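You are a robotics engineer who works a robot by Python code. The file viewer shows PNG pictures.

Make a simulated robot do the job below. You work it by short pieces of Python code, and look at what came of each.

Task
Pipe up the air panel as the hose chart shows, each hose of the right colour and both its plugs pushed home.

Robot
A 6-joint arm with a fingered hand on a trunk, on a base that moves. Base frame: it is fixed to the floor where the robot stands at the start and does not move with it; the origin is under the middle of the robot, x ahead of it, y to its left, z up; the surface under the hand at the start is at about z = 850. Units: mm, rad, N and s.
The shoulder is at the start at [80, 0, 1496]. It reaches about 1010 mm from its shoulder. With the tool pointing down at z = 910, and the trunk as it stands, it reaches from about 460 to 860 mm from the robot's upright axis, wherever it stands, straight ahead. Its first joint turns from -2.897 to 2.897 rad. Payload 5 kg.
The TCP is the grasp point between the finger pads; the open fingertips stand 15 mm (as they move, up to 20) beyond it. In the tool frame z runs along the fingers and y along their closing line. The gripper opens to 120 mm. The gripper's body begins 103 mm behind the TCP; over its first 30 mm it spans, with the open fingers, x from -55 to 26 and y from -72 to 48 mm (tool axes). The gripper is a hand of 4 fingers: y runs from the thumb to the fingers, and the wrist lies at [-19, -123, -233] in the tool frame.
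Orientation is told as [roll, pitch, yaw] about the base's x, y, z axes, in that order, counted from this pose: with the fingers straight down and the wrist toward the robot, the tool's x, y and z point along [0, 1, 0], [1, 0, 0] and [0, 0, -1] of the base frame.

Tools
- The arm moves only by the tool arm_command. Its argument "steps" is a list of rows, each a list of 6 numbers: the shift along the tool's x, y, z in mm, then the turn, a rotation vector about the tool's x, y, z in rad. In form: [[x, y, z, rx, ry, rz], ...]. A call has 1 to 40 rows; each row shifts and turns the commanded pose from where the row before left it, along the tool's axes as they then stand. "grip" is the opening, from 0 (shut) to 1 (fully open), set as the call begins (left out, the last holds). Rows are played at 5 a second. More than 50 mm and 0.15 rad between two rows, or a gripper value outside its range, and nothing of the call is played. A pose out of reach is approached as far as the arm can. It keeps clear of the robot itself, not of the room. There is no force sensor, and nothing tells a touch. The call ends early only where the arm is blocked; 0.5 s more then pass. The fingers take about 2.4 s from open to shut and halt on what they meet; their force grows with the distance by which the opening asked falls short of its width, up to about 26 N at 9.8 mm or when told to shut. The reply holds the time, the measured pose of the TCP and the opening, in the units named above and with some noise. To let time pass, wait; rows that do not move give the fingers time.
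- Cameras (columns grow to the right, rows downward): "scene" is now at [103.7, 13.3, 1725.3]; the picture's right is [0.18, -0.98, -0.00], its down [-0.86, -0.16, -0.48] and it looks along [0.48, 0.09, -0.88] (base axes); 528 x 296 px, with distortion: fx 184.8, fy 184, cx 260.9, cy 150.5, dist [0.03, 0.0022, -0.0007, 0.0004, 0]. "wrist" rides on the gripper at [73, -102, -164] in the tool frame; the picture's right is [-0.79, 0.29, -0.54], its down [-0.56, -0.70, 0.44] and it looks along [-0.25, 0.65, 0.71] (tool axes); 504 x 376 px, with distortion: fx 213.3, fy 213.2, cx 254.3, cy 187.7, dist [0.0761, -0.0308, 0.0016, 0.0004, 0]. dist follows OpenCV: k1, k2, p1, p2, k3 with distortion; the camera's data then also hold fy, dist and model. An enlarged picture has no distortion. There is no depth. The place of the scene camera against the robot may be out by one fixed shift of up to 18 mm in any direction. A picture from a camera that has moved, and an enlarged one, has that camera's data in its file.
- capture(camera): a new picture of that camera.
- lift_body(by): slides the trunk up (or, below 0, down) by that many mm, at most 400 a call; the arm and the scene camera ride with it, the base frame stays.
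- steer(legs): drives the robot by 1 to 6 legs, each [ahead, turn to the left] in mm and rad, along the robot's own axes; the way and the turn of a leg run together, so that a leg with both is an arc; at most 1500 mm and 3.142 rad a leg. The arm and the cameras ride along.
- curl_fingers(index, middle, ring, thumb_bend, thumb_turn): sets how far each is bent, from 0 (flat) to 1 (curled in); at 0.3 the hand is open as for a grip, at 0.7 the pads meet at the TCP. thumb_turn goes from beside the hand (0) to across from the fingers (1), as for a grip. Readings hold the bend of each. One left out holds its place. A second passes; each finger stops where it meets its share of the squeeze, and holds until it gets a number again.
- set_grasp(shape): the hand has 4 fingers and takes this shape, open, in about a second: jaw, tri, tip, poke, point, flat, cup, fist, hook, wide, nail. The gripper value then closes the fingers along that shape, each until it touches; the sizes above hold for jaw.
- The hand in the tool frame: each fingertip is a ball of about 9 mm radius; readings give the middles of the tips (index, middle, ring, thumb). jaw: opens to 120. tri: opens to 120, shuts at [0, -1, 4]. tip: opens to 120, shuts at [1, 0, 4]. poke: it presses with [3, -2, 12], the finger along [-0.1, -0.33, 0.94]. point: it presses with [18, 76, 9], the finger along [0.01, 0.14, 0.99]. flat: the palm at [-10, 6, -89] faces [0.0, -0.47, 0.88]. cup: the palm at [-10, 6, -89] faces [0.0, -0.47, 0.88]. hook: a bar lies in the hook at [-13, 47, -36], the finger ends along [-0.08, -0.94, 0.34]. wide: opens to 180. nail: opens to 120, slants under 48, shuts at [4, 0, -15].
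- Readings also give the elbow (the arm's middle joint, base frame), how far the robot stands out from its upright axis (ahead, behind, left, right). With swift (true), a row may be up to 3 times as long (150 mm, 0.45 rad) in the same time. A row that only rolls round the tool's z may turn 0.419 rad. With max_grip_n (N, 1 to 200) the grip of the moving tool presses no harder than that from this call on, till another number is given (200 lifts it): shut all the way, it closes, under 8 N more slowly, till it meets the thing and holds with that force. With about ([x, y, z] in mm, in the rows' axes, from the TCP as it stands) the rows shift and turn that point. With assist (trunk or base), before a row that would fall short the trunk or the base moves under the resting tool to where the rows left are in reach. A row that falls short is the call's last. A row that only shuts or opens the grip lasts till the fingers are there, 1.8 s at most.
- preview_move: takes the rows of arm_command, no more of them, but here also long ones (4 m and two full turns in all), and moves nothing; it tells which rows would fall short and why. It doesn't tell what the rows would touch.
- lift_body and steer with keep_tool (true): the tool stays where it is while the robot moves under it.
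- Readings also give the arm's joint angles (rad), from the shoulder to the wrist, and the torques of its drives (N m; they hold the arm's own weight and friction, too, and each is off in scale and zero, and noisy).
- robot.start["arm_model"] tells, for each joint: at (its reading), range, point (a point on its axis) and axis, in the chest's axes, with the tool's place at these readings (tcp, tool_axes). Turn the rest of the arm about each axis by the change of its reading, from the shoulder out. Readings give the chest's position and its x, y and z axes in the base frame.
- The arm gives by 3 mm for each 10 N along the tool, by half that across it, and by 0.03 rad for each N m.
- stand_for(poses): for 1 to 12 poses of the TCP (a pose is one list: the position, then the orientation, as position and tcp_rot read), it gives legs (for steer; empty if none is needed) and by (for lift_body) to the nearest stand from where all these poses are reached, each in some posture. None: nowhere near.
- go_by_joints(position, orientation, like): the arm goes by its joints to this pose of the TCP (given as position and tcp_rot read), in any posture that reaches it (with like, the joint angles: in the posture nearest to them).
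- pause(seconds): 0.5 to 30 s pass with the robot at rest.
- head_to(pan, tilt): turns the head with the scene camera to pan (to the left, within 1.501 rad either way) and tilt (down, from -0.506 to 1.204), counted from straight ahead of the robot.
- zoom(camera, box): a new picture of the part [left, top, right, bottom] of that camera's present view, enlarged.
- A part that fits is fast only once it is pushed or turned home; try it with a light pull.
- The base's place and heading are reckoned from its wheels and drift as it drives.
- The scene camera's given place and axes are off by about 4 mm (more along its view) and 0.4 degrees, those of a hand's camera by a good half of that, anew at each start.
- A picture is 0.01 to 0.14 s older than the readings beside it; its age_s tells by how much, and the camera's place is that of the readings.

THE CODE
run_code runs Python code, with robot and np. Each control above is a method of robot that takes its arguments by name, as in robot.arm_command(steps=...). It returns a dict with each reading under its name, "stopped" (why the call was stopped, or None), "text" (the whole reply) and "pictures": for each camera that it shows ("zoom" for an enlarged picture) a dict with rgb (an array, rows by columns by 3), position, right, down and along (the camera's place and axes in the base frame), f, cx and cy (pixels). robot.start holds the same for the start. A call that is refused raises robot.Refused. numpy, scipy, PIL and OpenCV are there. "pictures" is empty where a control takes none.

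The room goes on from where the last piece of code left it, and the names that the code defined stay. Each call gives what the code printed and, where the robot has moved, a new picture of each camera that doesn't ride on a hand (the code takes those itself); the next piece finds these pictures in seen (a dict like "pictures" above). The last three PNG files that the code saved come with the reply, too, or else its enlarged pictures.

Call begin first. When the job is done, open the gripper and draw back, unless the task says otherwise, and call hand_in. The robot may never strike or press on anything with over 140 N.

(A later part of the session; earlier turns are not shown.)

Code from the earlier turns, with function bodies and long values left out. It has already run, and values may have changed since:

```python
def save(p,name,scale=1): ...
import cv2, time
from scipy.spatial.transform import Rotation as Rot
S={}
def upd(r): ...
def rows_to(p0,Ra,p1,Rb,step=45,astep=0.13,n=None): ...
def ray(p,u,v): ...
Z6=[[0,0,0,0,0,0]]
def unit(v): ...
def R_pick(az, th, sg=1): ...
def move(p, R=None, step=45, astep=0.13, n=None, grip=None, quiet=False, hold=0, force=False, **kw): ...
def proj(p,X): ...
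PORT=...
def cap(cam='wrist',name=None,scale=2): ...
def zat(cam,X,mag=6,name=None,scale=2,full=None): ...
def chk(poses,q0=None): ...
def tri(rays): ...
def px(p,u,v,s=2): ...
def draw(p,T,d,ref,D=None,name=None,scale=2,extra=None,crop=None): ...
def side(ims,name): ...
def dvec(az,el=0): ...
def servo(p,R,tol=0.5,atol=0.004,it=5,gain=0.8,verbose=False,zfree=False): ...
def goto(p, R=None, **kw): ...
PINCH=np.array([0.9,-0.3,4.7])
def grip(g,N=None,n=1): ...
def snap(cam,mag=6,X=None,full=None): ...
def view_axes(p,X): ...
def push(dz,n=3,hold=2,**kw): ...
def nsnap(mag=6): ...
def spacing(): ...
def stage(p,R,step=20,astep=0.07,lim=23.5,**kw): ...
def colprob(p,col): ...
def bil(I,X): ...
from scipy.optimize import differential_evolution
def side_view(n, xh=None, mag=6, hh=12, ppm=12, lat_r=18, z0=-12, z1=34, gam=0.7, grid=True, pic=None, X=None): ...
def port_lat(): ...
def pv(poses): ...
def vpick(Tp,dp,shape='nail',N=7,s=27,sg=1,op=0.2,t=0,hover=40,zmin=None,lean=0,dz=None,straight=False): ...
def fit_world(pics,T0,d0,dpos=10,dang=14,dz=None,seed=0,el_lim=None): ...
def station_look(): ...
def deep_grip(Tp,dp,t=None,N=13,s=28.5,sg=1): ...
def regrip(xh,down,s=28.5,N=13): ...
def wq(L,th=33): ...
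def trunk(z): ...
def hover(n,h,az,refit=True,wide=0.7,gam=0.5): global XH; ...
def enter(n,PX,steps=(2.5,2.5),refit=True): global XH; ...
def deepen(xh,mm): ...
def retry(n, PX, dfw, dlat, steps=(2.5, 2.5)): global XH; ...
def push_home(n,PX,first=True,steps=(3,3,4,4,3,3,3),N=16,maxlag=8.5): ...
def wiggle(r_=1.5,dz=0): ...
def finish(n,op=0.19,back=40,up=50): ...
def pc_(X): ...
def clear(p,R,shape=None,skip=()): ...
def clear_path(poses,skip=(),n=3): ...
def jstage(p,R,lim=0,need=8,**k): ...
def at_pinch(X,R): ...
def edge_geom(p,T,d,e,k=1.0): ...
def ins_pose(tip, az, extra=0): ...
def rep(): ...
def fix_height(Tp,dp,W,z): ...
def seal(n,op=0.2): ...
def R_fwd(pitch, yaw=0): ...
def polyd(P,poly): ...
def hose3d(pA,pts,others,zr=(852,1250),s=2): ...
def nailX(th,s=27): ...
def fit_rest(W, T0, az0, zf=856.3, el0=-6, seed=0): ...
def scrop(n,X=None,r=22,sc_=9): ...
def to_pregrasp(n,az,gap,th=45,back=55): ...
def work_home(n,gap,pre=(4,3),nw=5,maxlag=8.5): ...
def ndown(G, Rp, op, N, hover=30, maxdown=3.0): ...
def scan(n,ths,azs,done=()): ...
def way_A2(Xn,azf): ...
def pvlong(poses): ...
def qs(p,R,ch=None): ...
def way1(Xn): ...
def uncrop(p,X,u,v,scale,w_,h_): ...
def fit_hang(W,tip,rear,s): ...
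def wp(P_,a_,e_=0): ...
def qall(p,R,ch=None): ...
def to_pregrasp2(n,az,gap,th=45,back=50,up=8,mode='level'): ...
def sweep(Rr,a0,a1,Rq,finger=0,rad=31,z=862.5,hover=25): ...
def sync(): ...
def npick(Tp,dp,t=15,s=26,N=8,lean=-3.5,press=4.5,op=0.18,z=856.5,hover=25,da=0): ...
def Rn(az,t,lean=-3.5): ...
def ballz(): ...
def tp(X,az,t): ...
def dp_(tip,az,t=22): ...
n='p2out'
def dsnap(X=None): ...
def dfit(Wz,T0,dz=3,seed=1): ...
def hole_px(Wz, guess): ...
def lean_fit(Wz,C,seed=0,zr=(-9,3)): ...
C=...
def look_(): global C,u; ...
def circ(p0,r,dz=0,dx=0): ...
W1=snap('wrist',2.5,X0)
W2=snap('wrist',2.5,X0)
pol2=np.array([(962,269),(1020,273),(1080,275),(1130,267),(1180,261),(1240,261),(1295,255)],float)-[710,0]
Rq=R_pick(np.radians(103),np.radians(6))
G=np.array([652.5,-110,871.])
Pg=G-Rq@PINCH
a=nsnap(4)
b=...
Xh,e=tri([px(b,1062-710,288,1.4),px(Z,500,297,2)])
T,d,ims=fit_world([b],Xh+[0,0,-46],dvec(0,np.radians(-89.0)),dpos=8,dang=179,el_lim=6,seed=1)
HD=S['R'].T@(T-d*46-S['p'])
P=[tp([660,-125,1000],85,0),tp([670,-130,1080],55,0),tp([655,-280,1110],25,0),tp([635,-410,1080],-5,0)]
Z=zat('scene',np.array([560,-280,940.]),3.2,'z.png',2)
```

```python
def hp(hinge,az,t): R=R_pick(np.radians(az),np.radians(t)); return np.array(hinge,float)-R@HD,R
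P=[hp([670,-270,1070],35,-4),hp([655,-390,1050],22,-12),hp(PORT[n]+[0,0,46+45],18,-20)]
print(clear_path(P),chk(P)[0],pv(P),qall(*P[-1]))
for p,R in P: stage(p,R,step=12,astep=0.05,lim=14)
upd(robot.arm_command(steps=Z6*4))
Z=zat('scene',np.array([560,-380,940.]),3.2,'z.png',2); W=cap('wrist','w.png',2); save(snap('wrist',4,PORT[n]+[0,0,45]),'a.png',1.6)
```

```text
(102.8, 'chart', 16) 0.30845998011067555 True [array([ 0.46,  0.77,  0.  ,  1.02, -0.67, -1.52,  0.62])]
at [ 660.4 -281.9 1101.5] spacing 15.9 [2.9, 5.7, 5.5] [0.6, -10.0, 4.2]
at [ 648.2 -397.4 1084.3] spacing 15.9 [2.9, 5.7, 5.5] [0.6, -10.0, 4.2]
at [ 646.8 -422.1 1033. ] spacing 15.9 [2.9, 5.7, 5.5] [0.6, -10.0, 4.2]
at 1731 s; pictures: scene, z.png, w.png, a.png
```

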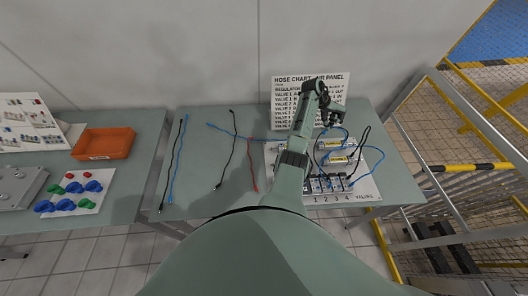

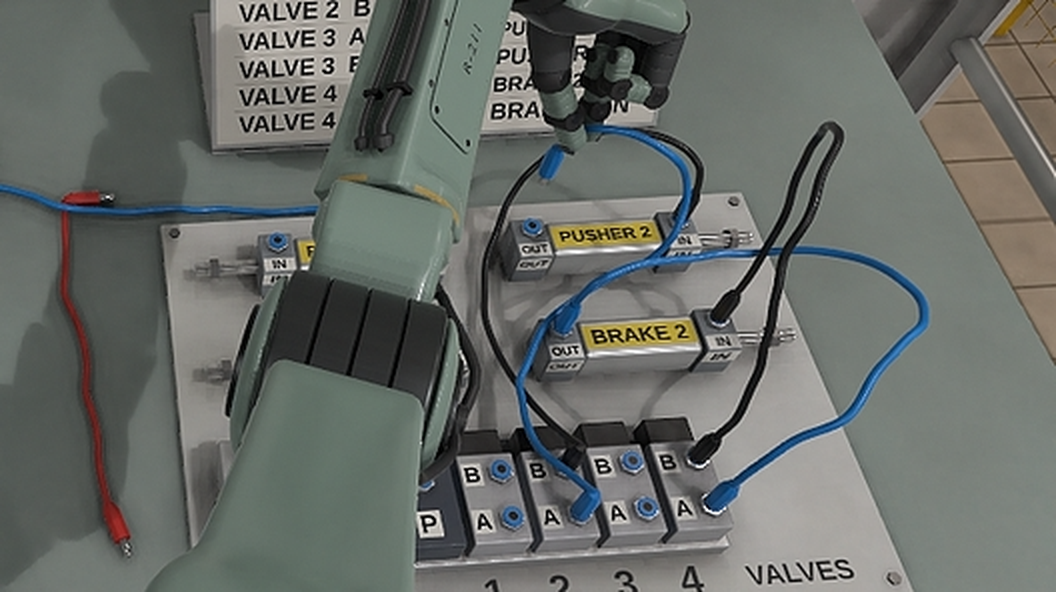

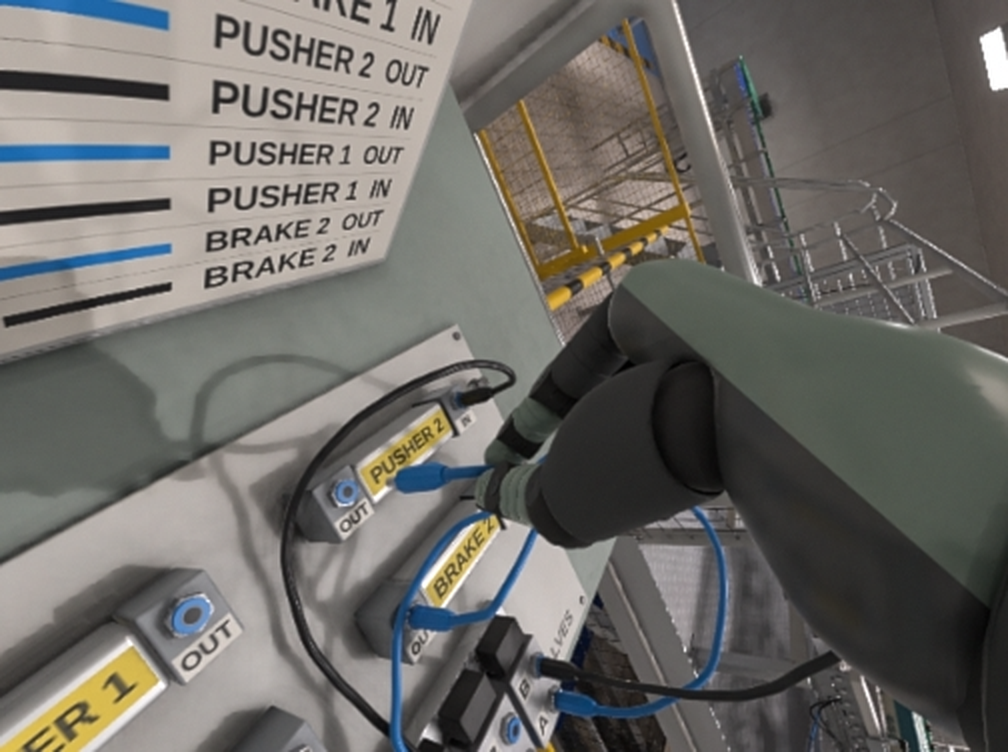

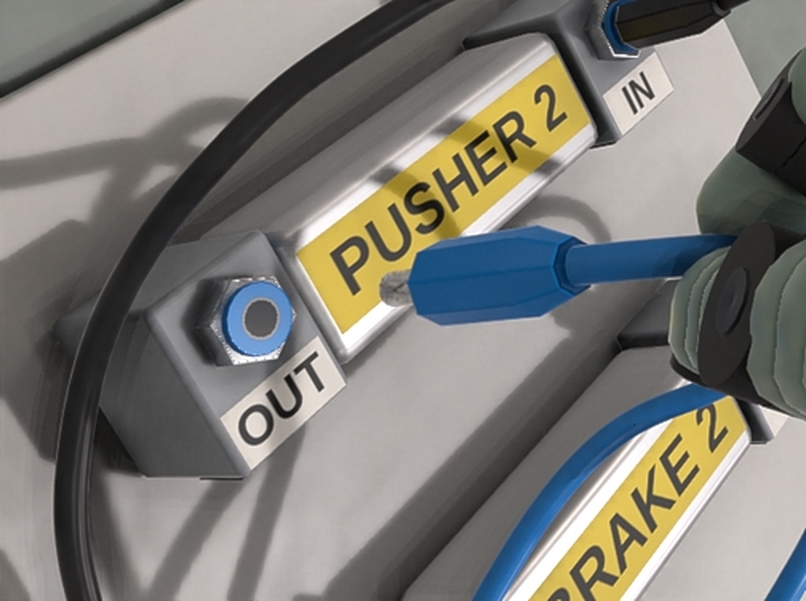

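```python
p,R=hp(PORT[n]+[0,0,46+14],18,-20); goto(p,R,step=8,hold=4,quiet=True); print('%.1f'%spacing())
def dmeas(dz=4,show=True):
    global HD,C
    Wz=snap('wrist',6,PORT[n]+[0,0,18]); T0=S['p']+S['R']@HD-[0,0,46]
    T,d,ims_=fit_world([Wz],T0,dvec(0,np.radians(-89.0)),dpos=7,dz=dz,dang=179,el_lim=4,seed=1)
    C,r_,q_=hole_px(Wz,PORT[n]); HD=S['R'].T@(T-d*46-S['p']); print('collar',C-PORT[n],'%.2f %.2f'%(r_,q_),'rel',T-C)
    Zs=zat('scene',PORT[n]+[0,0,15],6)
    return T,[draw(Wz,None,None,None,scale=2,extra=[C,T],crop=(C+[0,0,18],600,420)),draw(Zs,None,None,None,scale=7,extra=[PORT[n],PORT[n]+T-C,PORT[n]+T-C+[0,0,14]],crop=(PORT[n]+[0,0,18],420,420))]
T,ims=dmeas(dz=8); side(ims,'a.png')
```

```text
15.9
T [ 651.547 -413.002  923.394] az 57.8 el -88.9 score 111.3 shift []
collar [1.732 1.737 0.   ] 6.76 0.65 rel [ 0.902  1.055 16.706]
at 1733 s; pictures: scene, a.png
```

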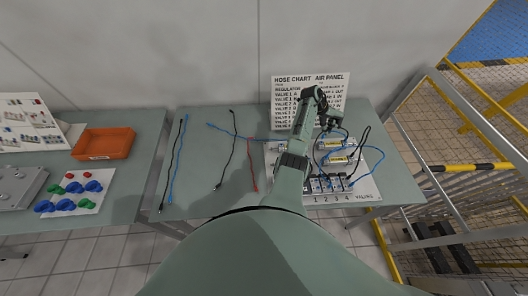

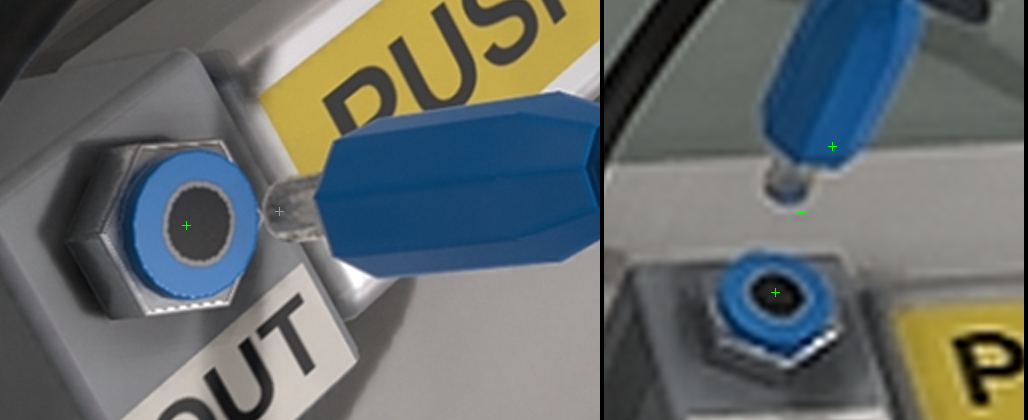

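```python
def hole_dark(Wz,guess,rng=3.5):
    # centre of the port's mouth: inner edge of the blue collar, all round
    c=colprob(Wz,'blue'); g=cv2.GaussianBlur(c.astype(np.float32),(0,0),1.0); A=np.radians(np.arange(0,360,8)); U=np.c_[np.cos(A),np.sin(A),0*A]
    def f(u): C_=guess+[u[0],u[1],0]; return -(bil(g,proj(Wz,C_+U*(u[2]+0.5)))-bil(g,proj(Wz,C_+U*(u[2]-0.5)))).mean()
    r=differential_evolution(f,[(-rng,rng),(-rng,rng),(3.2,4.6)],seed=0,tol=1e-4); return guess+[r.x[0],r.x[1],0],r.x[2],-r.fun
Wz=snap('wrist',6,PORT[n]+[0,0,18]); Zs=zat('scene',PORT[n]+[0,0,15],6)
Cw,r_,q_=hole_dark(Wz,PORT[n]); Cs,r2,q2=hole_dark(Zs,PORT[n]); print(Cw-PORT[n],r_,q_,Cs-PORT[n],r2,q2)
uvT=proj(Zs,PORT[n]+T-C)[0]+(np.array([788,193])-[801,212])/7; o2,d2=ray(Zs,*uvT); o1=Wz['position']; d1=unit(T-o1)
X,e=tri([(o1-Cw,d1),(o2-Cs,d2)]); print('tip rel hole',X,e, 'by size',T-Cw)
```

```text
[0.916 0.477 0.   ] 4.491200409374496 0.23525616365462085 [-0.896  0.327  0.   ] 4.070856456054187 0.2047163211383239
tip rel hole [ 2.81   3.482 19.605] [0.53, 0.53] by size [ 1.719  2.315 16.706]
at 1733 s; pictures: 3127_zoom.png, 3129_zoom.png
```

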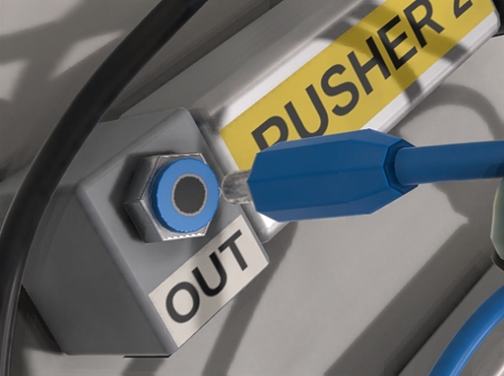

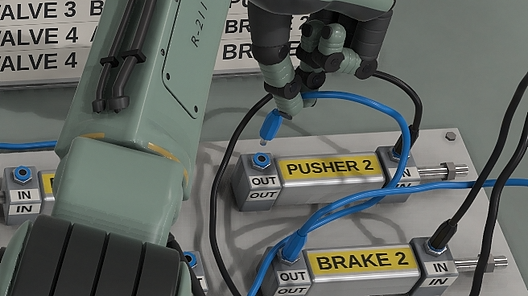

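```python
def dviews(h=10):
    Wz=snap('wrist',6,PORT[n]+[0,0,18]); Zs=zat('scene',PORT[n]+[0,0,15],6); S['dv']=(Wz,Zs)
    return np.vstack([draw(Wz,None,None,None,scale=1.8,crop=(Cw+[0,0,h],400,300)),draw(Zs,None,None,None,scale=7,crop=(Cs+[0,0,h],400,330))])
tgt=S['p']+[-2.6,-3.2,-15]; goto(tgt,step=4,hold=2,quiet=True); servo(tgt,S['R'],tol=0.6,atol=0.05,it=3); upd(robot.arm_command(steps=Z6*3)); ims=[dviews()]
side(ims,'a.png')
```

```text
servo left [ 0.2 -0.6  1.2] [0. 0. 0.] its 2
at 1737 s; pictures: scene, a.png
```

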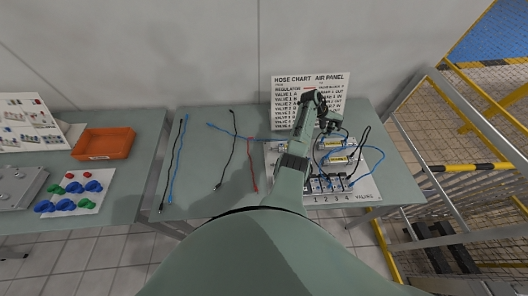

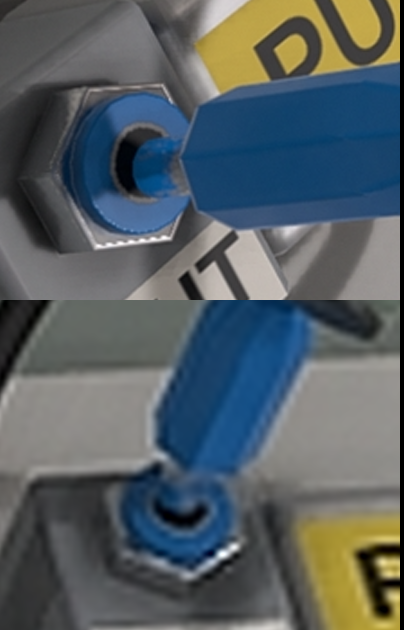

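```python
Wz=S['dv'][0]; lat=-Wz['down']; lat=unit(np.r_[lat[:2],0]); move(S['pc']+lat*0.6,hold=1,quiet=True); ims=[]
for dz in (3,3,3,3):
    push(dz,n=2,hold=2); ims.append(dviews())
side(ims,'a.png')
```

```text
p [ 641.4 -424.4  981.5] lag [0.131 2.075 0.945] [2.9, 5.7, 5.5] [0.6, -10.0, 4.2] tq 26.74 9.76 
p [ 641.9 -424.5  979.1] lag [0.631 1.975 1.545] [2.9, 5.7, 5.5] [0.6, -10.0, 4.2] tq 26.29 9.27 
p [ 642.3 -425.6  975.9] lag [1.031 0.875 1.345] [2.9, 5.7, 5.5] [0.6, -10.0, 4.2] tq 25.64 8.76 
p [ 642.6 -425.   973.7] lag [1.331 1.475 2.145] [2.9, 5.7, 5.5] [0.6, -10.0, 4.2] tq 25.64 8.44
at 1741 s; pictures: scene, a.png
```

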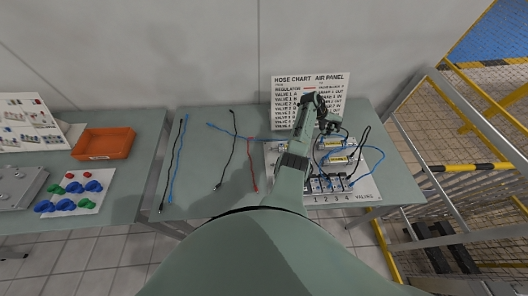

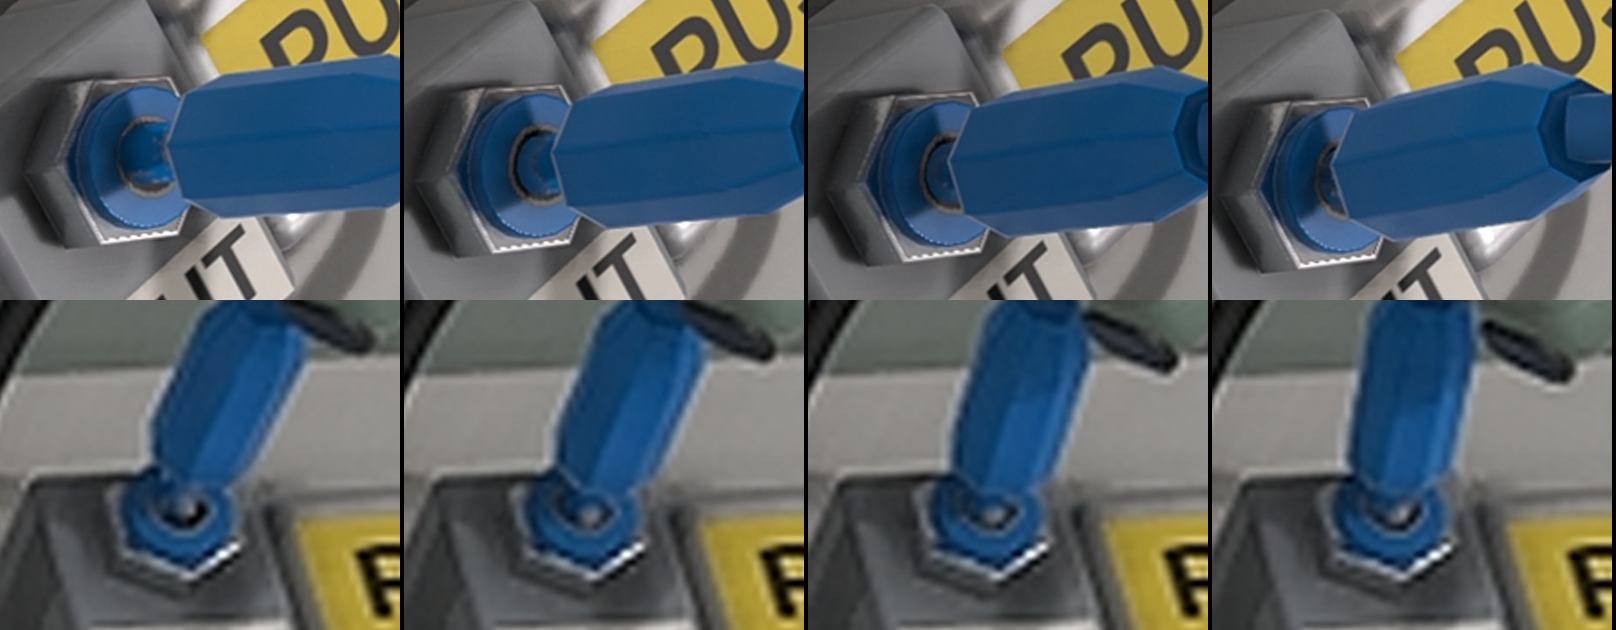

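```python
X_=PORT[n]+[0,0,55]; a=snap('wrist',4,X_); za=zat('scene',X_,6)
push(-6,n=2,hold=2); b=snap('wrist',4,X_); zb=zat('scene',X_,6)
push(-10,n=3,hold=4); c=snap('wrist',4,X_); zc=zat('scene',X_,6)
side([np.vstack([draw(w_,None,None,None,scale=1.0),draw(z_,None,None,None,scale=4,crop=(X_,504,420))]) for w_,z_ in ((a,za),(b,zb),(c,zc))],'a.png')
```

```text
p [ 642.4 -425.5  977.8] lag [1.131 0.975 0.245] [2.9, 5.7, 5.5] [0.6, -10.0, 4.2] tq 28.05 9.48 
p [ 641.1 -425.6  988.8] lag [-0.169  0.875  1.245] [2.9, 5.7, 5.5] [0.6, -10.0, 4.2] tq 27.88 9.47
at 1744 s; pictures: scene, a.png
```

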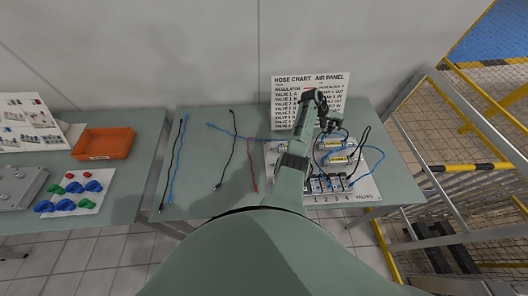

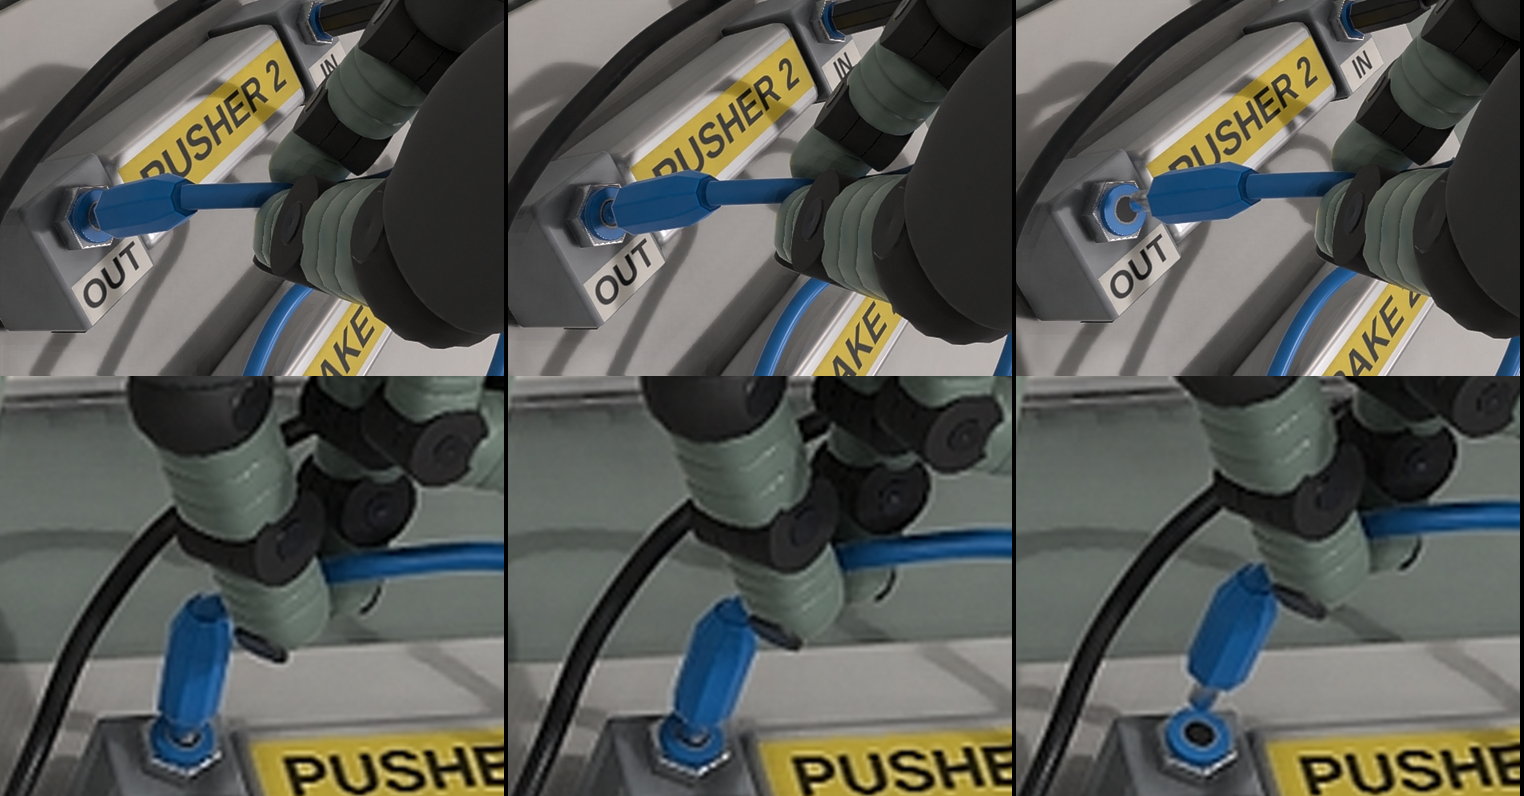

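```python
tgt0=np.array([641.4,-424.6,984.0]); goto(tgt0,step=3,hold=2,quiet=True); servo(tgt0,S['R'],tol=0.6,atol=0.05,it=2); upd(robot.arm_command(steps=Z6*3)); ims=[dviews()]
push(3,n=2,hold=1); push(2.5,n=2,hold=1); c0=S['pc']+[-1.5,-1.5,0]
def spiral(c0,r0,turns,dz=0,npt=9):
    N=int(turns*npt); pts=[c0+[r0*min(1,(i+1)/3)*(1-i/N)*np.cos(2*np.pi*i/npt),r0*min(1,(i+1)/3)*(1-i/N)*np.sin(2*np.pi*i/npt),-dz*i/N-0.8*(1-i/N)**2] for i in range(N+1)]
    rows=[];pp=S['pc']
    for p in pts: rows+=rows_to(pp,S['Rc'],p,S['Rc'],n=1); pp=p
    upd(robot.arm_command(steps=rows+Z6*2)); S['pc']=pp.copy(); rep()
spiral(c0,9,3.5,dz=1); ims.append(dviews())
spiral(S['pc']+[-1.5,-1.5,-1],4,3,dz=2); ims.append(dviews())
side(ims,'a.png')
```

```text
servo left [-1.4  1.6 -0.8] [0.    0.002 0.   ] its 1
p [ 640.5 -426.9  981.6] lag [ 0.131 -0.305  1.525] [2.9, 5.7, 5.5] [0.6, -10.0, 4.2] tq 27.25 10.18 
p [ 641.7 -424.5  978.6] lag [1.331 2.095 1.025] [2.9, 5.7, 5.5] [0.6, -10.0, 4.2] tq 26.37 8.87 
[ 638.9 -427.5  978.1] lag [0.031 0.595 1.525] [2.9, 5.7, 5.5] [0.6, -10.0, 4.2] 26.24 8.86
[ 636.7 -427.6  974.4] lag [-0.669  1.995  0.825] [2.9, 5.7, 5.5] [0.6, -10.0, 4.2] 25.1 8.91
at 1761 s; pictures: scene, a.png
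```

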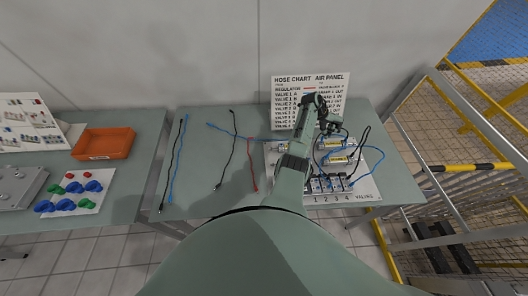

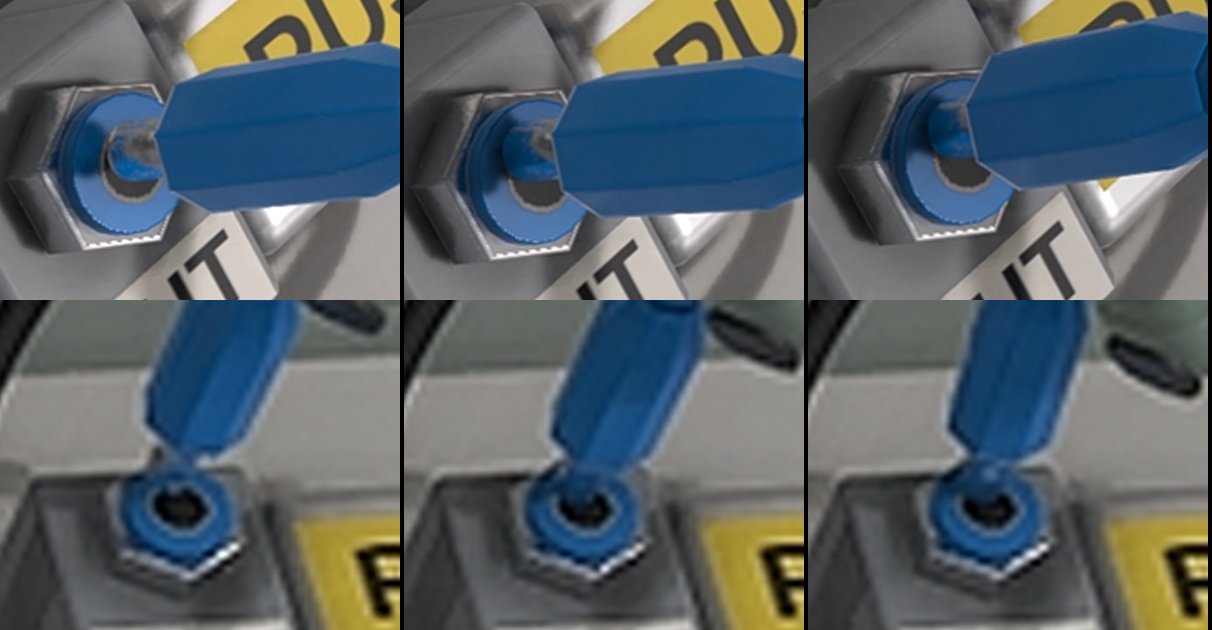

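```python
push(-25,n=4,hold=4)
Wz=snap('wrist',5,PORT[n]+[0,0,45]); T0=S['p']+S['R']@HD-[0,0,46]
T,d,ims_=fit_world([Wz],T0,dvec(0,np.radians(-89.0)),dpos=9,dz=8,dang=179,el_lim=4,seed=1); Hh=T-d*46
ft=np.array(S['r']['fingertips']); pin=S['p']+S['R']@((ft[0]+ft[3])/2); print('stub',Hh-pin, 'tool',S['R'].T@(Hh-pin)); HD=S['R'].T@(Hh-S['p'])
v=unit(Hh-pin); ax=np.cross(v,[0,0,-1.]); Q=Rot.from_rotvec(unit(ax)*np.arcsin(np.linalg.norm(ax))).as_matrix()
for yw in (0,15,30):
    Rv=Rot.from_euler('z',yw,degrees=True).as_matrix()@Q@S['Rc']; pv_=PORT[n]+[0,0,60]-Rv@HD; print(yw,Rv[:,2],qall(pv_,Rv),clear(pv_-[0,0,25],Rv))
```

```text
p [ 637.5 -427.3  998.3] lag [ 0.131  2.295 -0.275] [2.9, 5.7, 5.5] [0.6, -10.0, 4.2] tq 27.44 9.54 
T [ 649.511 -416.837  924.268] az 60.3 el -89.7 score 111.6 shift []
stub [ 12.573   8.186 -22.886] tool [21.442 -3.755 16.583]
0 [-0.713 -0.358 -0.603] [] [(18.7, 'chart', 19), (54.3, 'port p2out', 3), (59.8, 'p2', 3)]
15 [-0.596 -0.53  -0.603] [array([ 0.3 ,  0.88,  0.  ,  0.46, -1.2 , -1.33,  0.69])] [(54.3, 'port p2out', 3), (59.8, 'p2', 3), (74.2, 'chart', 16)]
30 [-0.439 -0.667 -0.603] [array([ 0.32,  0.6 ,  0.  ,  0.99, -1.11, -1.18,  0.33])] [(54.3, 'port p2out', 3), (59.8, 'p2', 3), (75.5, 'port p1in', 16)]
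at 1763 s; pictures: scene, 3200_zoom.png
```

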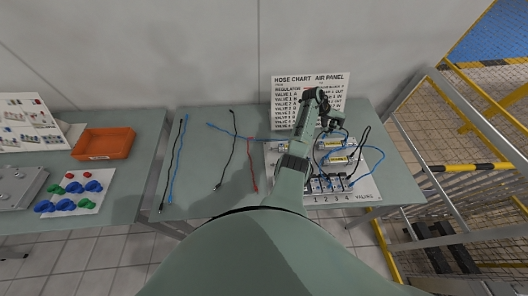

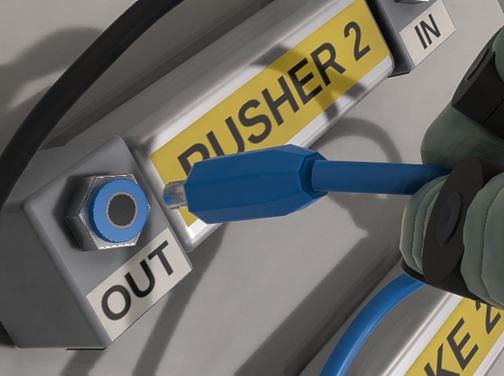

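```python
Rv=Rot.from_euler('z',42,degrees=True).as_matrix()@Q@S['Rc']; pv_=PORT[n]+[0,0,46+25]-Rv@HD
print(clear_path([(pv_,Rv)]),pv([(pv_,Rv)])); stage(pv_,Rv,step=8,astep=0.04,lim=13,hold=4)
def stub():
    global HD
    Wz=snap('wrist',5,S['p']+S['R']@HD-[0,0,18]); T0=S['p']+S['R']@HD-[0,0,46]
    T,d,ims_=fit_world([Wz],T0,dvec(0,np.radians(-89.0)),dpos=12,dz=8,dang=179,el_lim=4,seed=1); Hh=T-d*46
    ft=np.array(S['r']['fingertips']); pin=S['p']+S['R']@((ft[0]+ft[3])/2); HD=S['R'].T@(Hh-S['p']); print('stub',Hh-pin,'tool',S['R'].T@(Hh-pin))
    Zs=zat('scene',Hh,6); return Hh,pin,T,[draw(Wz,None,None,None,scale=1.3,extra=[Hh,pin,T]),draw(Zs,None,None,None,scale=4.5,extra=[Hh,pin,T],crop=(Hh-[0,0,15],560,490))]
Hh,pin,T,ims=stub(); side(ims,'a.png')
```

```text
(81.0, 'port p2out', 3) True
at [ 651.6 -412.4 1010.8] spacing 15.9 [2.9, 5.7, 5.5] [0.6, -10.0, 4.2]
T [ 648.493 -413.717  931.152] az -30.9 el -89.6 score 130.1 shift []
stub [ -0.713   0.584 -29.051] tool [22.826 -4.862 17.326]
at 1769 s; pictures: scene, a.png
```

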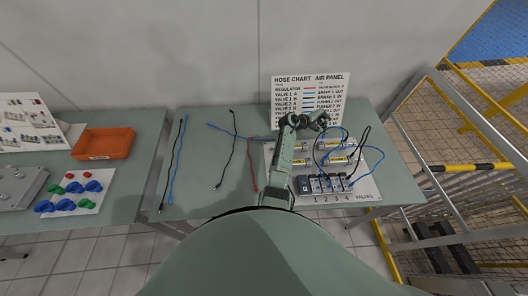

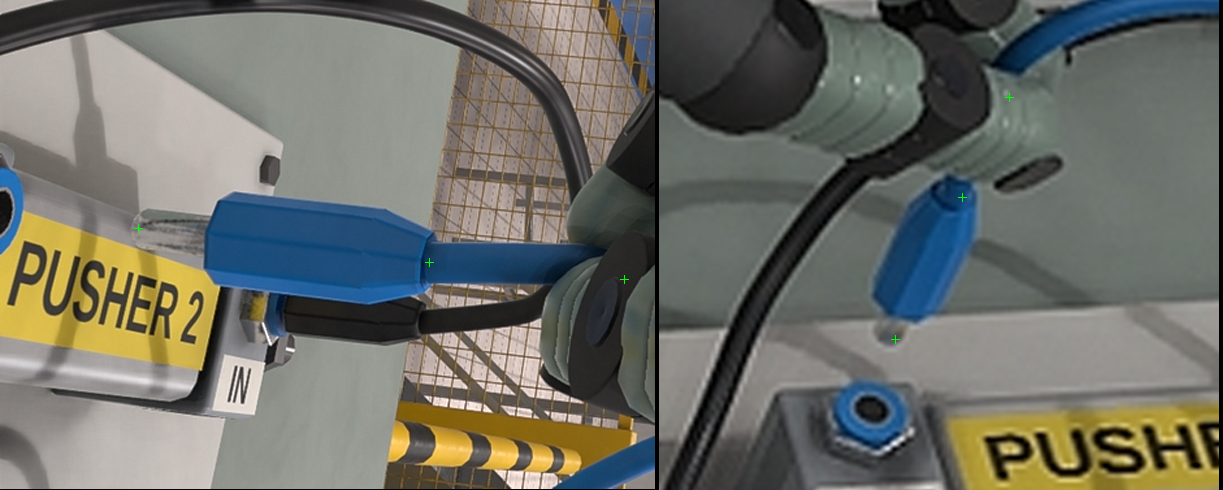

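```python
Wz=snap('wrist',5,S['p']+S['R']@HD-[0,0,18]); fw,lat,upv=view_axes(Wz,Hh); print(fw,lat)
o,d_=px(Wz,600,263,1.3); U=o+d_*((Hh-o)@fw)/(d_@fw); print('stub top rel hinge',U-Hh,(U-Hh)@lat)
v=unit(Hh-U); ax=np.cross(v,[0,0,-1.]); Q=Rot.from_rotvec(unit(ax)*np.arcsin(np.linalg.norm(ax))).as_matrix()
Rv=Q@S['R']; goto(PORT[n]+[0,0,46+10]-Rv@HD,Rv,step=5,astep=0.04,hold=4,quiet=True)
Hh,pin,T,ims=stub()
Wz=snap('wrist',6,PORT[n]+[0,0,15]); Zs=zat('scene',PORT[n]+[0,0,15],6); Cs,r2,q2=hole_dark(Zs,PORT[n])
a=side_view(n,None,z1=30,z0=-8,ppm=12,lat_r=14); Cw=port_lat(); print(T-Cw,(T-Cw)@S['sv']['lat'],Cs-PORT[n])
side([ims[0],a,draw(Zs,None,None,None,scale=7,extra=[Cs,Cs+T-Cw],crop=(Cs+[0,0,14],420,420))],'a.png')
```

```text
[ 0.041 -0.999  0.   ] [-0.999 -0.041  0.   ]
stub top rel hinge [ 1.943  0.079 23.544] -1.944357835877172
T [ 649.206 -415.612  918.331] az -108.1 el -89.9 score 127.7 shift []
stub [  3.391   0.406 -28.17 ] tool [22.845 -3.037 16.555]
ring ends -7.6 6.5 width 14.1 centre -0.54 z-range (np.float64(-3.4), np.float64(1.1)) elev 29.2
[-0.247  0.145 11.643] 0.23611877772531584 [-0.826  0.371  0.   ]
at 1770 s; pictures: scene, a.png
```

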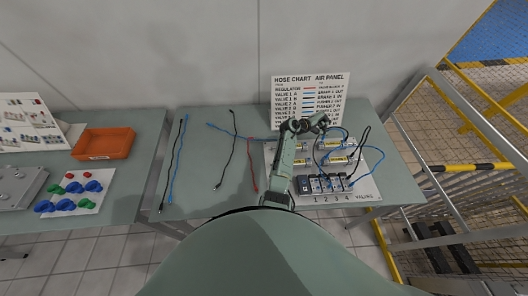

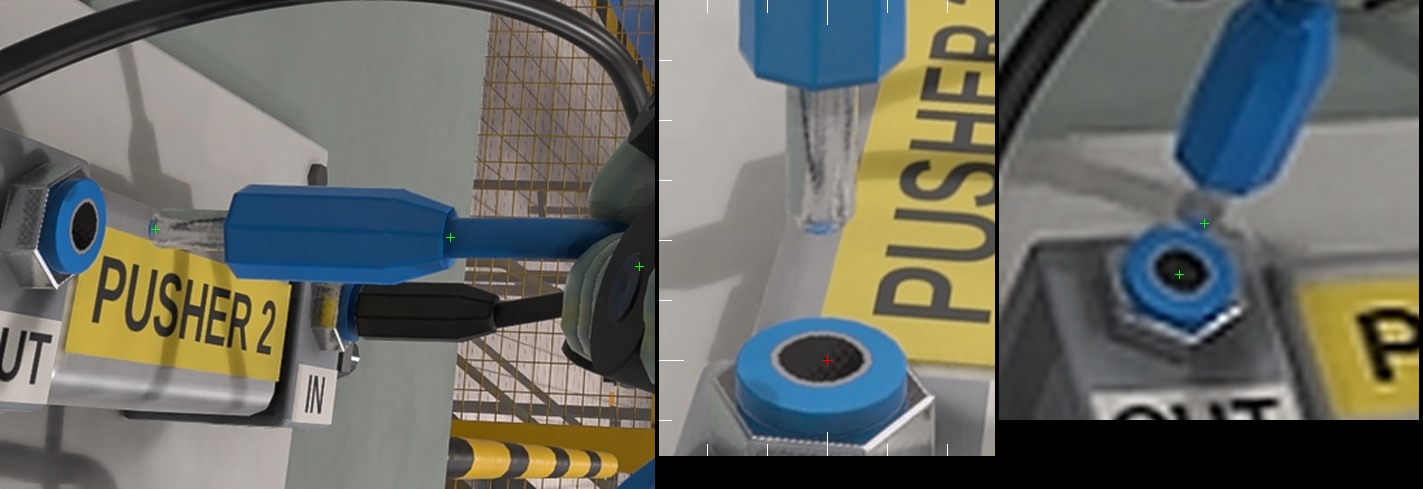

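```python
def dv2(): 
    Zs=zat('scene',PORT[n]+[0,0,25],6); return np.vstack([side_view(n,None,z1=72,z0=-6,ppm=6,lat_r=22)[:468,:264],draw(Zs,None,None,None,scale=5,crop=(Cs+[0,0,26],264,340))])
tgt=S['p']+[0.25,-1.3,-9]; goto(tgt,step=3,hold=2,quiet=True); servo(tgt,S['R'],tol=0.5,atol=0.05,it=4,zfree=True); upd(robot.arm_command(steps=Z6*2)); ims=[dv2()]
for dz in (2.5,2,2,2):
    push(dz,n=2,hold=1); ims.append(dv2())
side(ims,'a.png')
```

```text
servo left [1.55 1.6  0.7 ] [0. 0. 0.] its 3
p [ 647.1 -415.6  982.8] lag [ 0.079  1.802 -1.05 ] [2.9, 5.7, 5.5] [0.6, -10.0, 4.2] tq 22.67 9.82 
p [ 647.5 -415.3  984.5] lag [0.479 2.102 2.65 ] [2.9, 5.7, 5.5] [-0.6, -10.2, 4.3] tq 21.33 9.71 
p [ 648.4 -414.3  982.3] lag [1.379 3.102 2.45 ] [2.9, 5.7, 5.5] [-0.6, -10.2, 4.3] tq 19.9 8.52 
p [ 649.7 -414.8  979.7] lag [2.679 2.602 1.85 ] [2.9, 5.7, 5.5] [-0.6, -10.2, 4.3] tq 18.61 9.08
at 1778 s; pictures: scene, a.png
```

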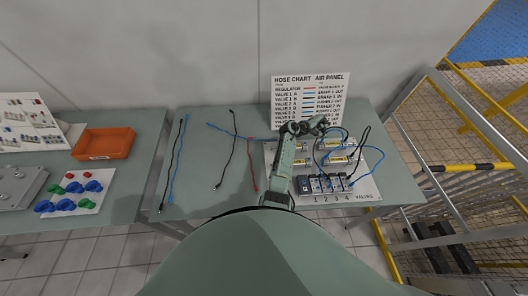

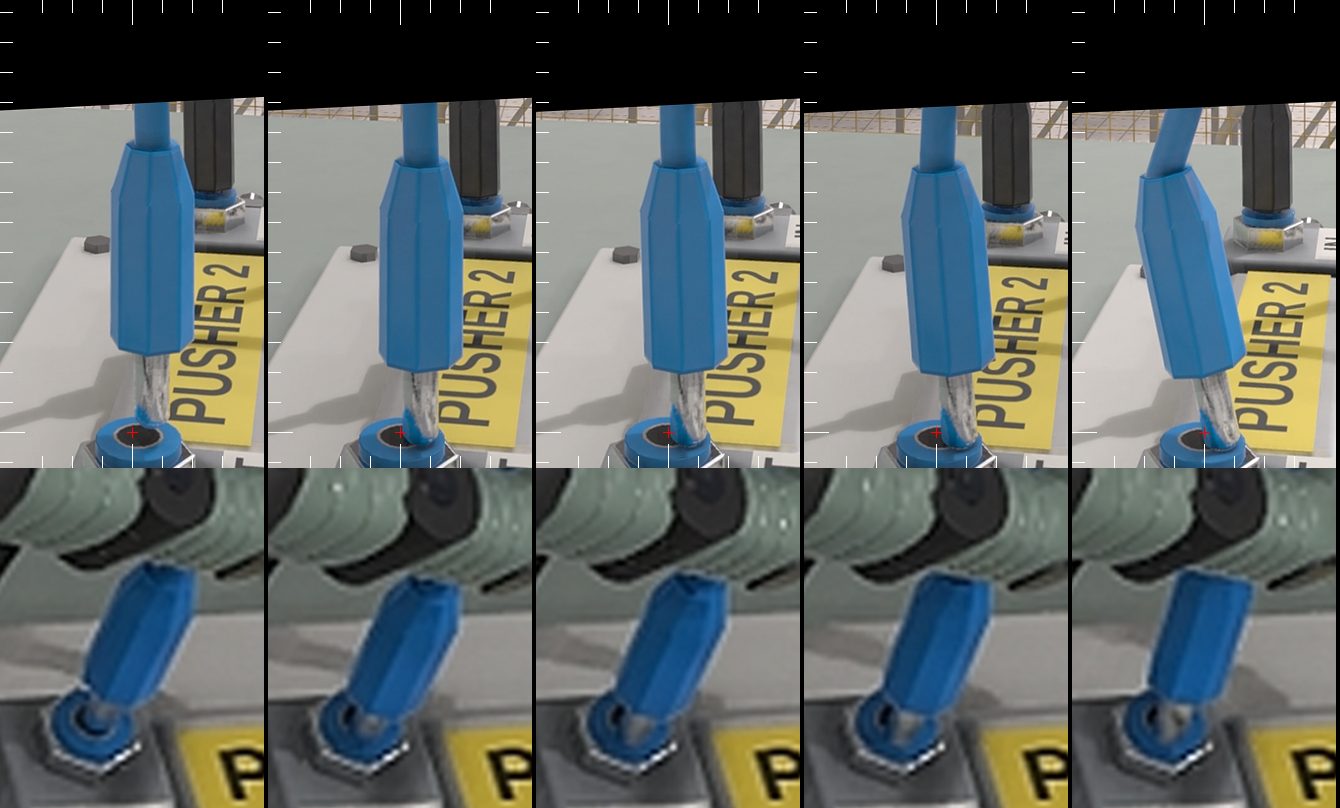

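```python
def body_lat(zlo,zhi,col='blue',half=6.5,rng=7):
    # lateral place of the upright plug's body in the last side view
    v=S['sv']; c=colprob({'rgb':v['raw']},col); a,b=v['a'],v['b']; prof=c[(b>zlo)&(b<zhi)].mean(0); ds=a[1]-a[0]; g=np.gradient(cv2.GaussianBlur(prof.astype(np.float32)[None],(0,0),0.35/ds)[0]); bst=None
    for c0 in np.arange(-rng,rng,0.1):
        for h in np.arange(half-0.5,half+1.0,0.1):
            s_=np.interp(c0-h,a,g)-np.interp(c0+h,a,g)
            if bst is None or s_>bst[0]: bst=(s_,c0,h)
    return bst[1],bst[2]
def ring_lat(rng=4):
    v=S['sv']; c=colprob({'rgb':v['raw']},'blue'); a,b=v['a'],v['b']; prof=c[(b>-2.2)&(b<1.0)].mean(0); ds=a[1]-a[0]; g=np.gradient(cv2.GaussianBlur(prof.astype(np.float32)[None],(0,0),0.35/ds)[0]); bst=None
    for c0 in np.arange(-rng,rng,0.1):
        for h in np.arange(6.3,7.5,0.1):
            s_=np.interp(c0-h,a,g)-np.interp(c0+h,a,g)
            if bst is None or s_>bst[0]: bst=(s_,c0,h)
    return bst[1],bst[2]
def two_lat(h,col='blue'):
    A=[];bb=[];ims_=[]
    for pic in (None,zat('scene',PORT[n]+[0,0,20],6)):
        im=side_view(n,None,z1=h+48,z0=-10,ppm=8,lat_r=18,pic=pic,hh=20); r0,rh=ring_lat(); b0,bh=body_lat(h+19,h+30,col)
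        for x_,z_ in ((r0-rh,0),(r0+rh,0),(b0-bh,h+25),(b0+bh,h+25)): cv2.drawMarker(im,(int((x_+18)*8),int((h+48-z_)*8)),(255,255,0),cv2.MARKER_CROSS,7,1)
        A.append(S['sv']['lat'][:2]); bb.append(b0-r0); ims_.append(im); print('  ring %.1f (%.1f) body %.1f (%.1f)'%(r0,rh,b0,bh))
    e=np.linalg.solve(np.array(A),np.array(bb)); print('plug off',e); return np.r_[e,0],ims_
push(-12,n=3,hold=4); Hh,pin,T,ims0=stub(); e,ims=two_lat(6); side([ims0[0]]+ims,'a.png')
```

```text
p [ 649.1 -413.8  989.9] lag [2.079 3.602 0.05 ] [2.9, 5.7, 5.5] [-0.6, -10.2, 4.3] tq 22.04 10.37 
T [ 647.873 -415.511  912.217] az -110.4 el -89.4 score 137.9 shift []
stub [  1.558   0.747 -27.288] tool [21.566 -4.601 16.168]
  ring -0.3 (6.8) body 1.5 (6.2)
  ring 0.3 (6.4) body 0.4 (6.0)
plug off [-1.905  1.331]
at 1779 s; pictures: scene, a.png
```

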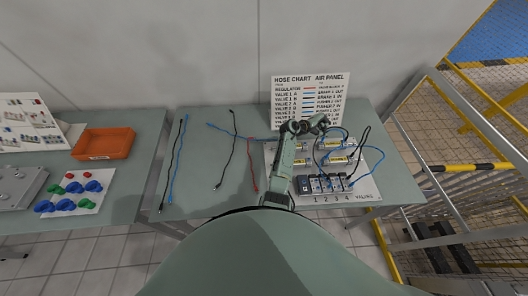

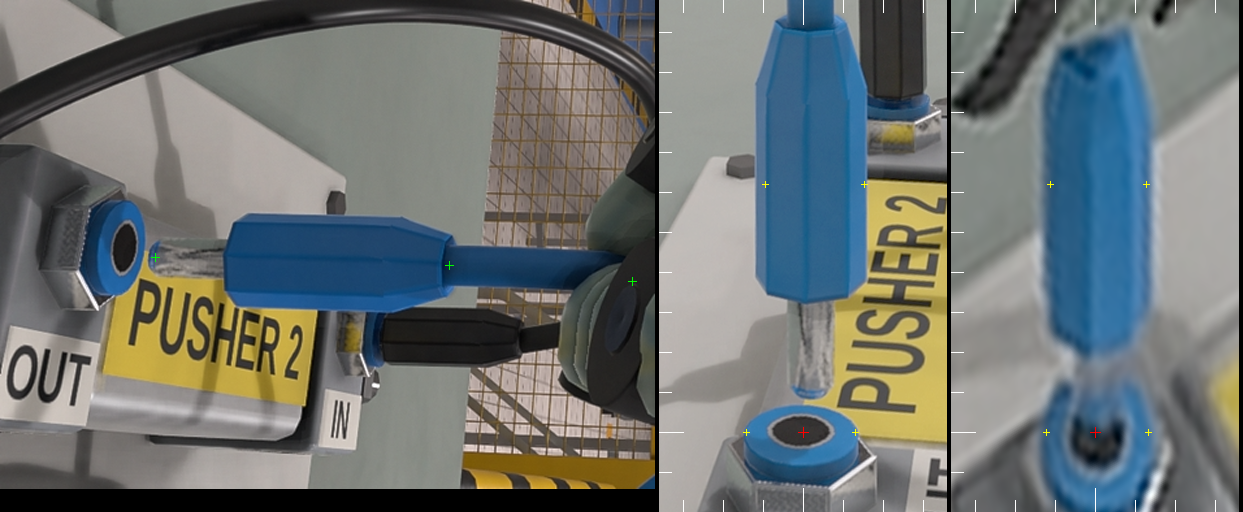

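```python
def chroma(raw,col):
    x=raw.astype(np.float32)+4
    if col=='blue': return np.clip(((x[...,2]-x[...,0])/(x[...,2]+x[...,0])-0.05)/0.2,0,1)
    if col=='red': return np.clip(((x[...,0]-x[...,1])/(x[...,1]+x[...,0])-0.08)/0.2,0,1)
    return np.clip((85-x.mean(-1))/25,0,1)
def edges_(prof,a,rng,h0,h1):
    ds=a[1]-a[0]; g=np.gradient(cv2.GaussianBlur(prof.astype(np.float32)[None],(0,0),0.35/ds)[0]); C0,Hh_=np.meshgrid(np.arange(-rng,rng,0.05),np.arange(h0,h1,0.05)); s_=np.interp(C0-Hh_,a,g)-np.interp(C0+Hh_,a,g); k=s_.argmax(); return C0.flat[k],Hh_.flat[k]
def body_lat(zlo,zhi,col='blue',rng=7): v=S['sv']; return edges_(chroma(v['raw'],col)[(v['b']>zlo)&(v['b']<zhi)].mean(0),v['a'],rng,6.2,7.6)
def ring_lat(rng=4): v=S['sv']; return edges_(chroma(v['raw'],'blue')[(v['b']>-2.0)&(v['b']<0.6)].mean(0),v['a'],rng,6.3,7.6)
e=np.array([-1.4,0.9,0])
for it in range(4):
    move(S['pc']-e*0.8,n=1,hold=3,quiet=True); e,ims=two_lat(5)
    if np.linalg.norm(e)<0.6: break
side(ims,'b.png')
if np.linalg.norm(e)<0.8:
    ims=[]
    for dz in (4,2.5,2,2,2):
        push(dz,n=2,hold=1); ims.append(dv2())
    side(ims,'a.png')
```

```text
ring 1.8 (7.1) body 1.7 (6.9)
  ring 0.3 (7.5) body 0.1 (6.9)
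plug off [0.091 0.119]
p [ 649.4 -416.7  987.6] lag [1.259 1.422 1.75 ] [2.9, 5.7, 5.5] [-0.6, -10.2, 4.3] tq 22.58 10.36 
p [ 648.7 -416.1  984.3] lag [0.559 2.022 0.95 ] [2.9, 5.7, 5.5] [-0.6, -10.2, 4.3] tq 21.52 10.74 
p [ 649.4 -415.8  981.9] lag [1.259 2.322 0.55 ] [2.9, 5.7, 5.5] [-0.6, -10.2, 4.3] tq 21.25 10.09 
p [ 648.1 -417.4  979.6] lag [-0.041  0.722  0.25 ] [2.9, 5.7, 5.5] [-0.6, -10.2, 4.3] tq 20.88 9.57 
p [ 649.  -416.4  978.7] lag [0.859 1.722 1.35 ] [2.9, 5.7, 5.5] [-0.6, -10.2, 4.3] tq 20.13 9.0
at 1784 s; pictures: scene, b.png, a.png
```

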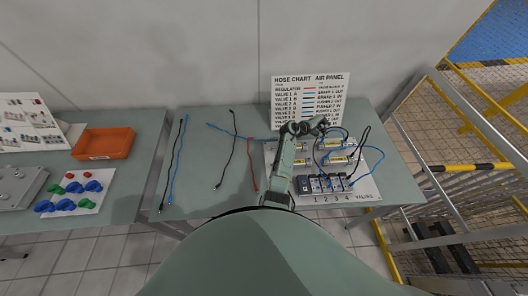

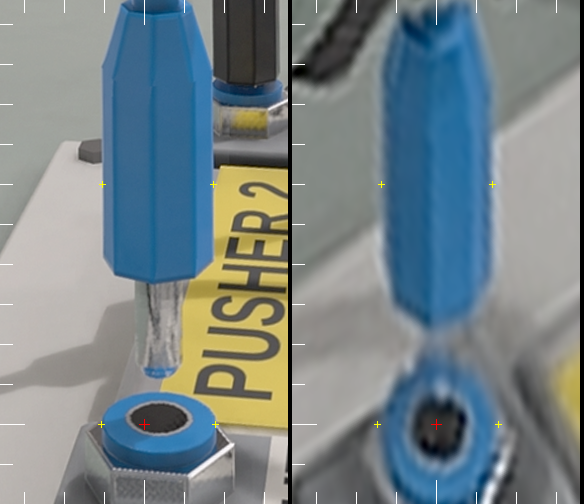

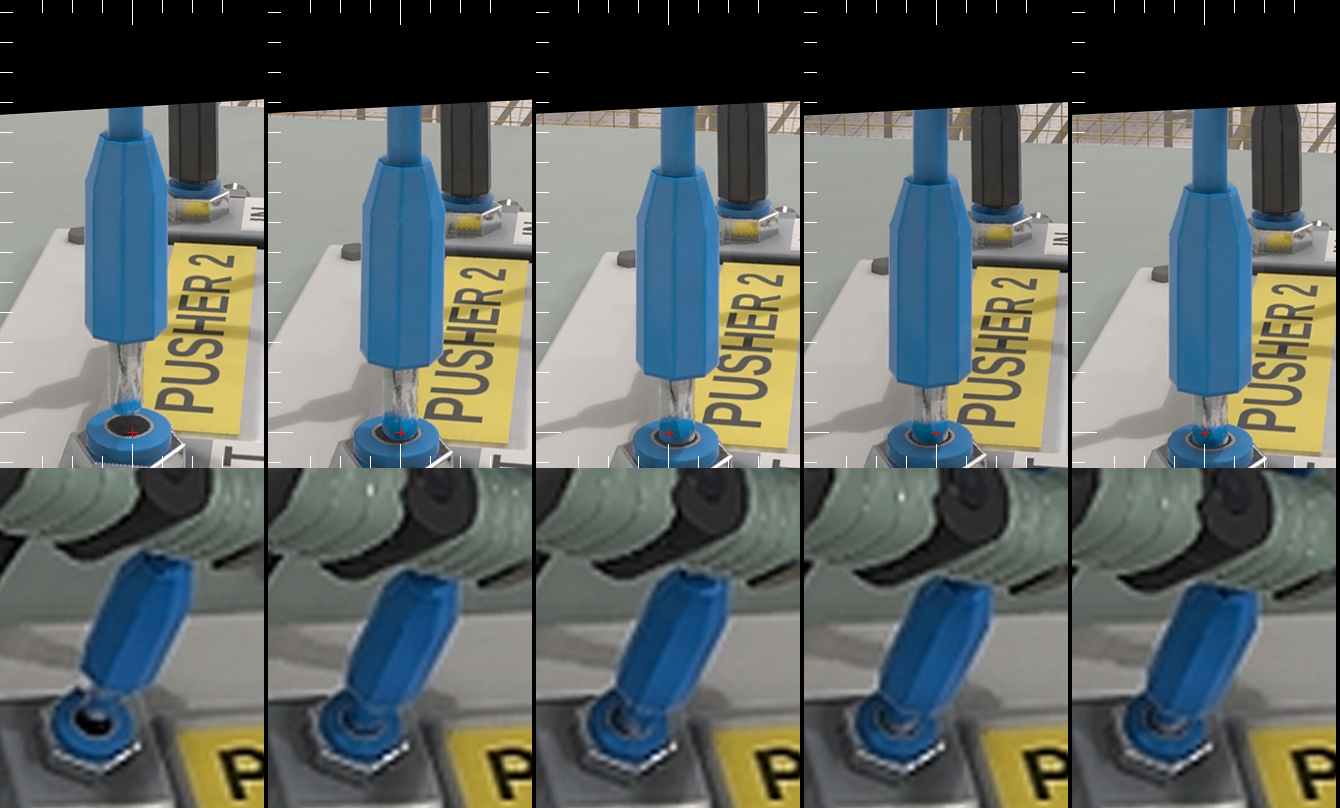

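```python
ims=[]
for dz in (2,2,2):
    push(dz,n=2,hold=1); ims.append(dv2())
side(ims,'a.png')
```

```text
p [ 649.5 -416.2  976.8] lag [1.359 1.922 1.45 ] [2.9, 5.7, 5.5] [-0.6, -10.2, 4.3] tq 19.07 8.3 
p [ 648.5 -416.8  975.5] lag [0.359 1.322 2.15 ] [2.9, 5.7, 5.5] [-0.6, -10.2, 4.3] tq 17.89 7.94 
p [ 649.8 -414.8  973.7] lag [1.659 3.322 2.35 ] [2.9, 5.7, 5.5] [-0.6, -10.2, 4.3] tq 18.6 7.73
at 1786 s; pictures: scene, a.png
```

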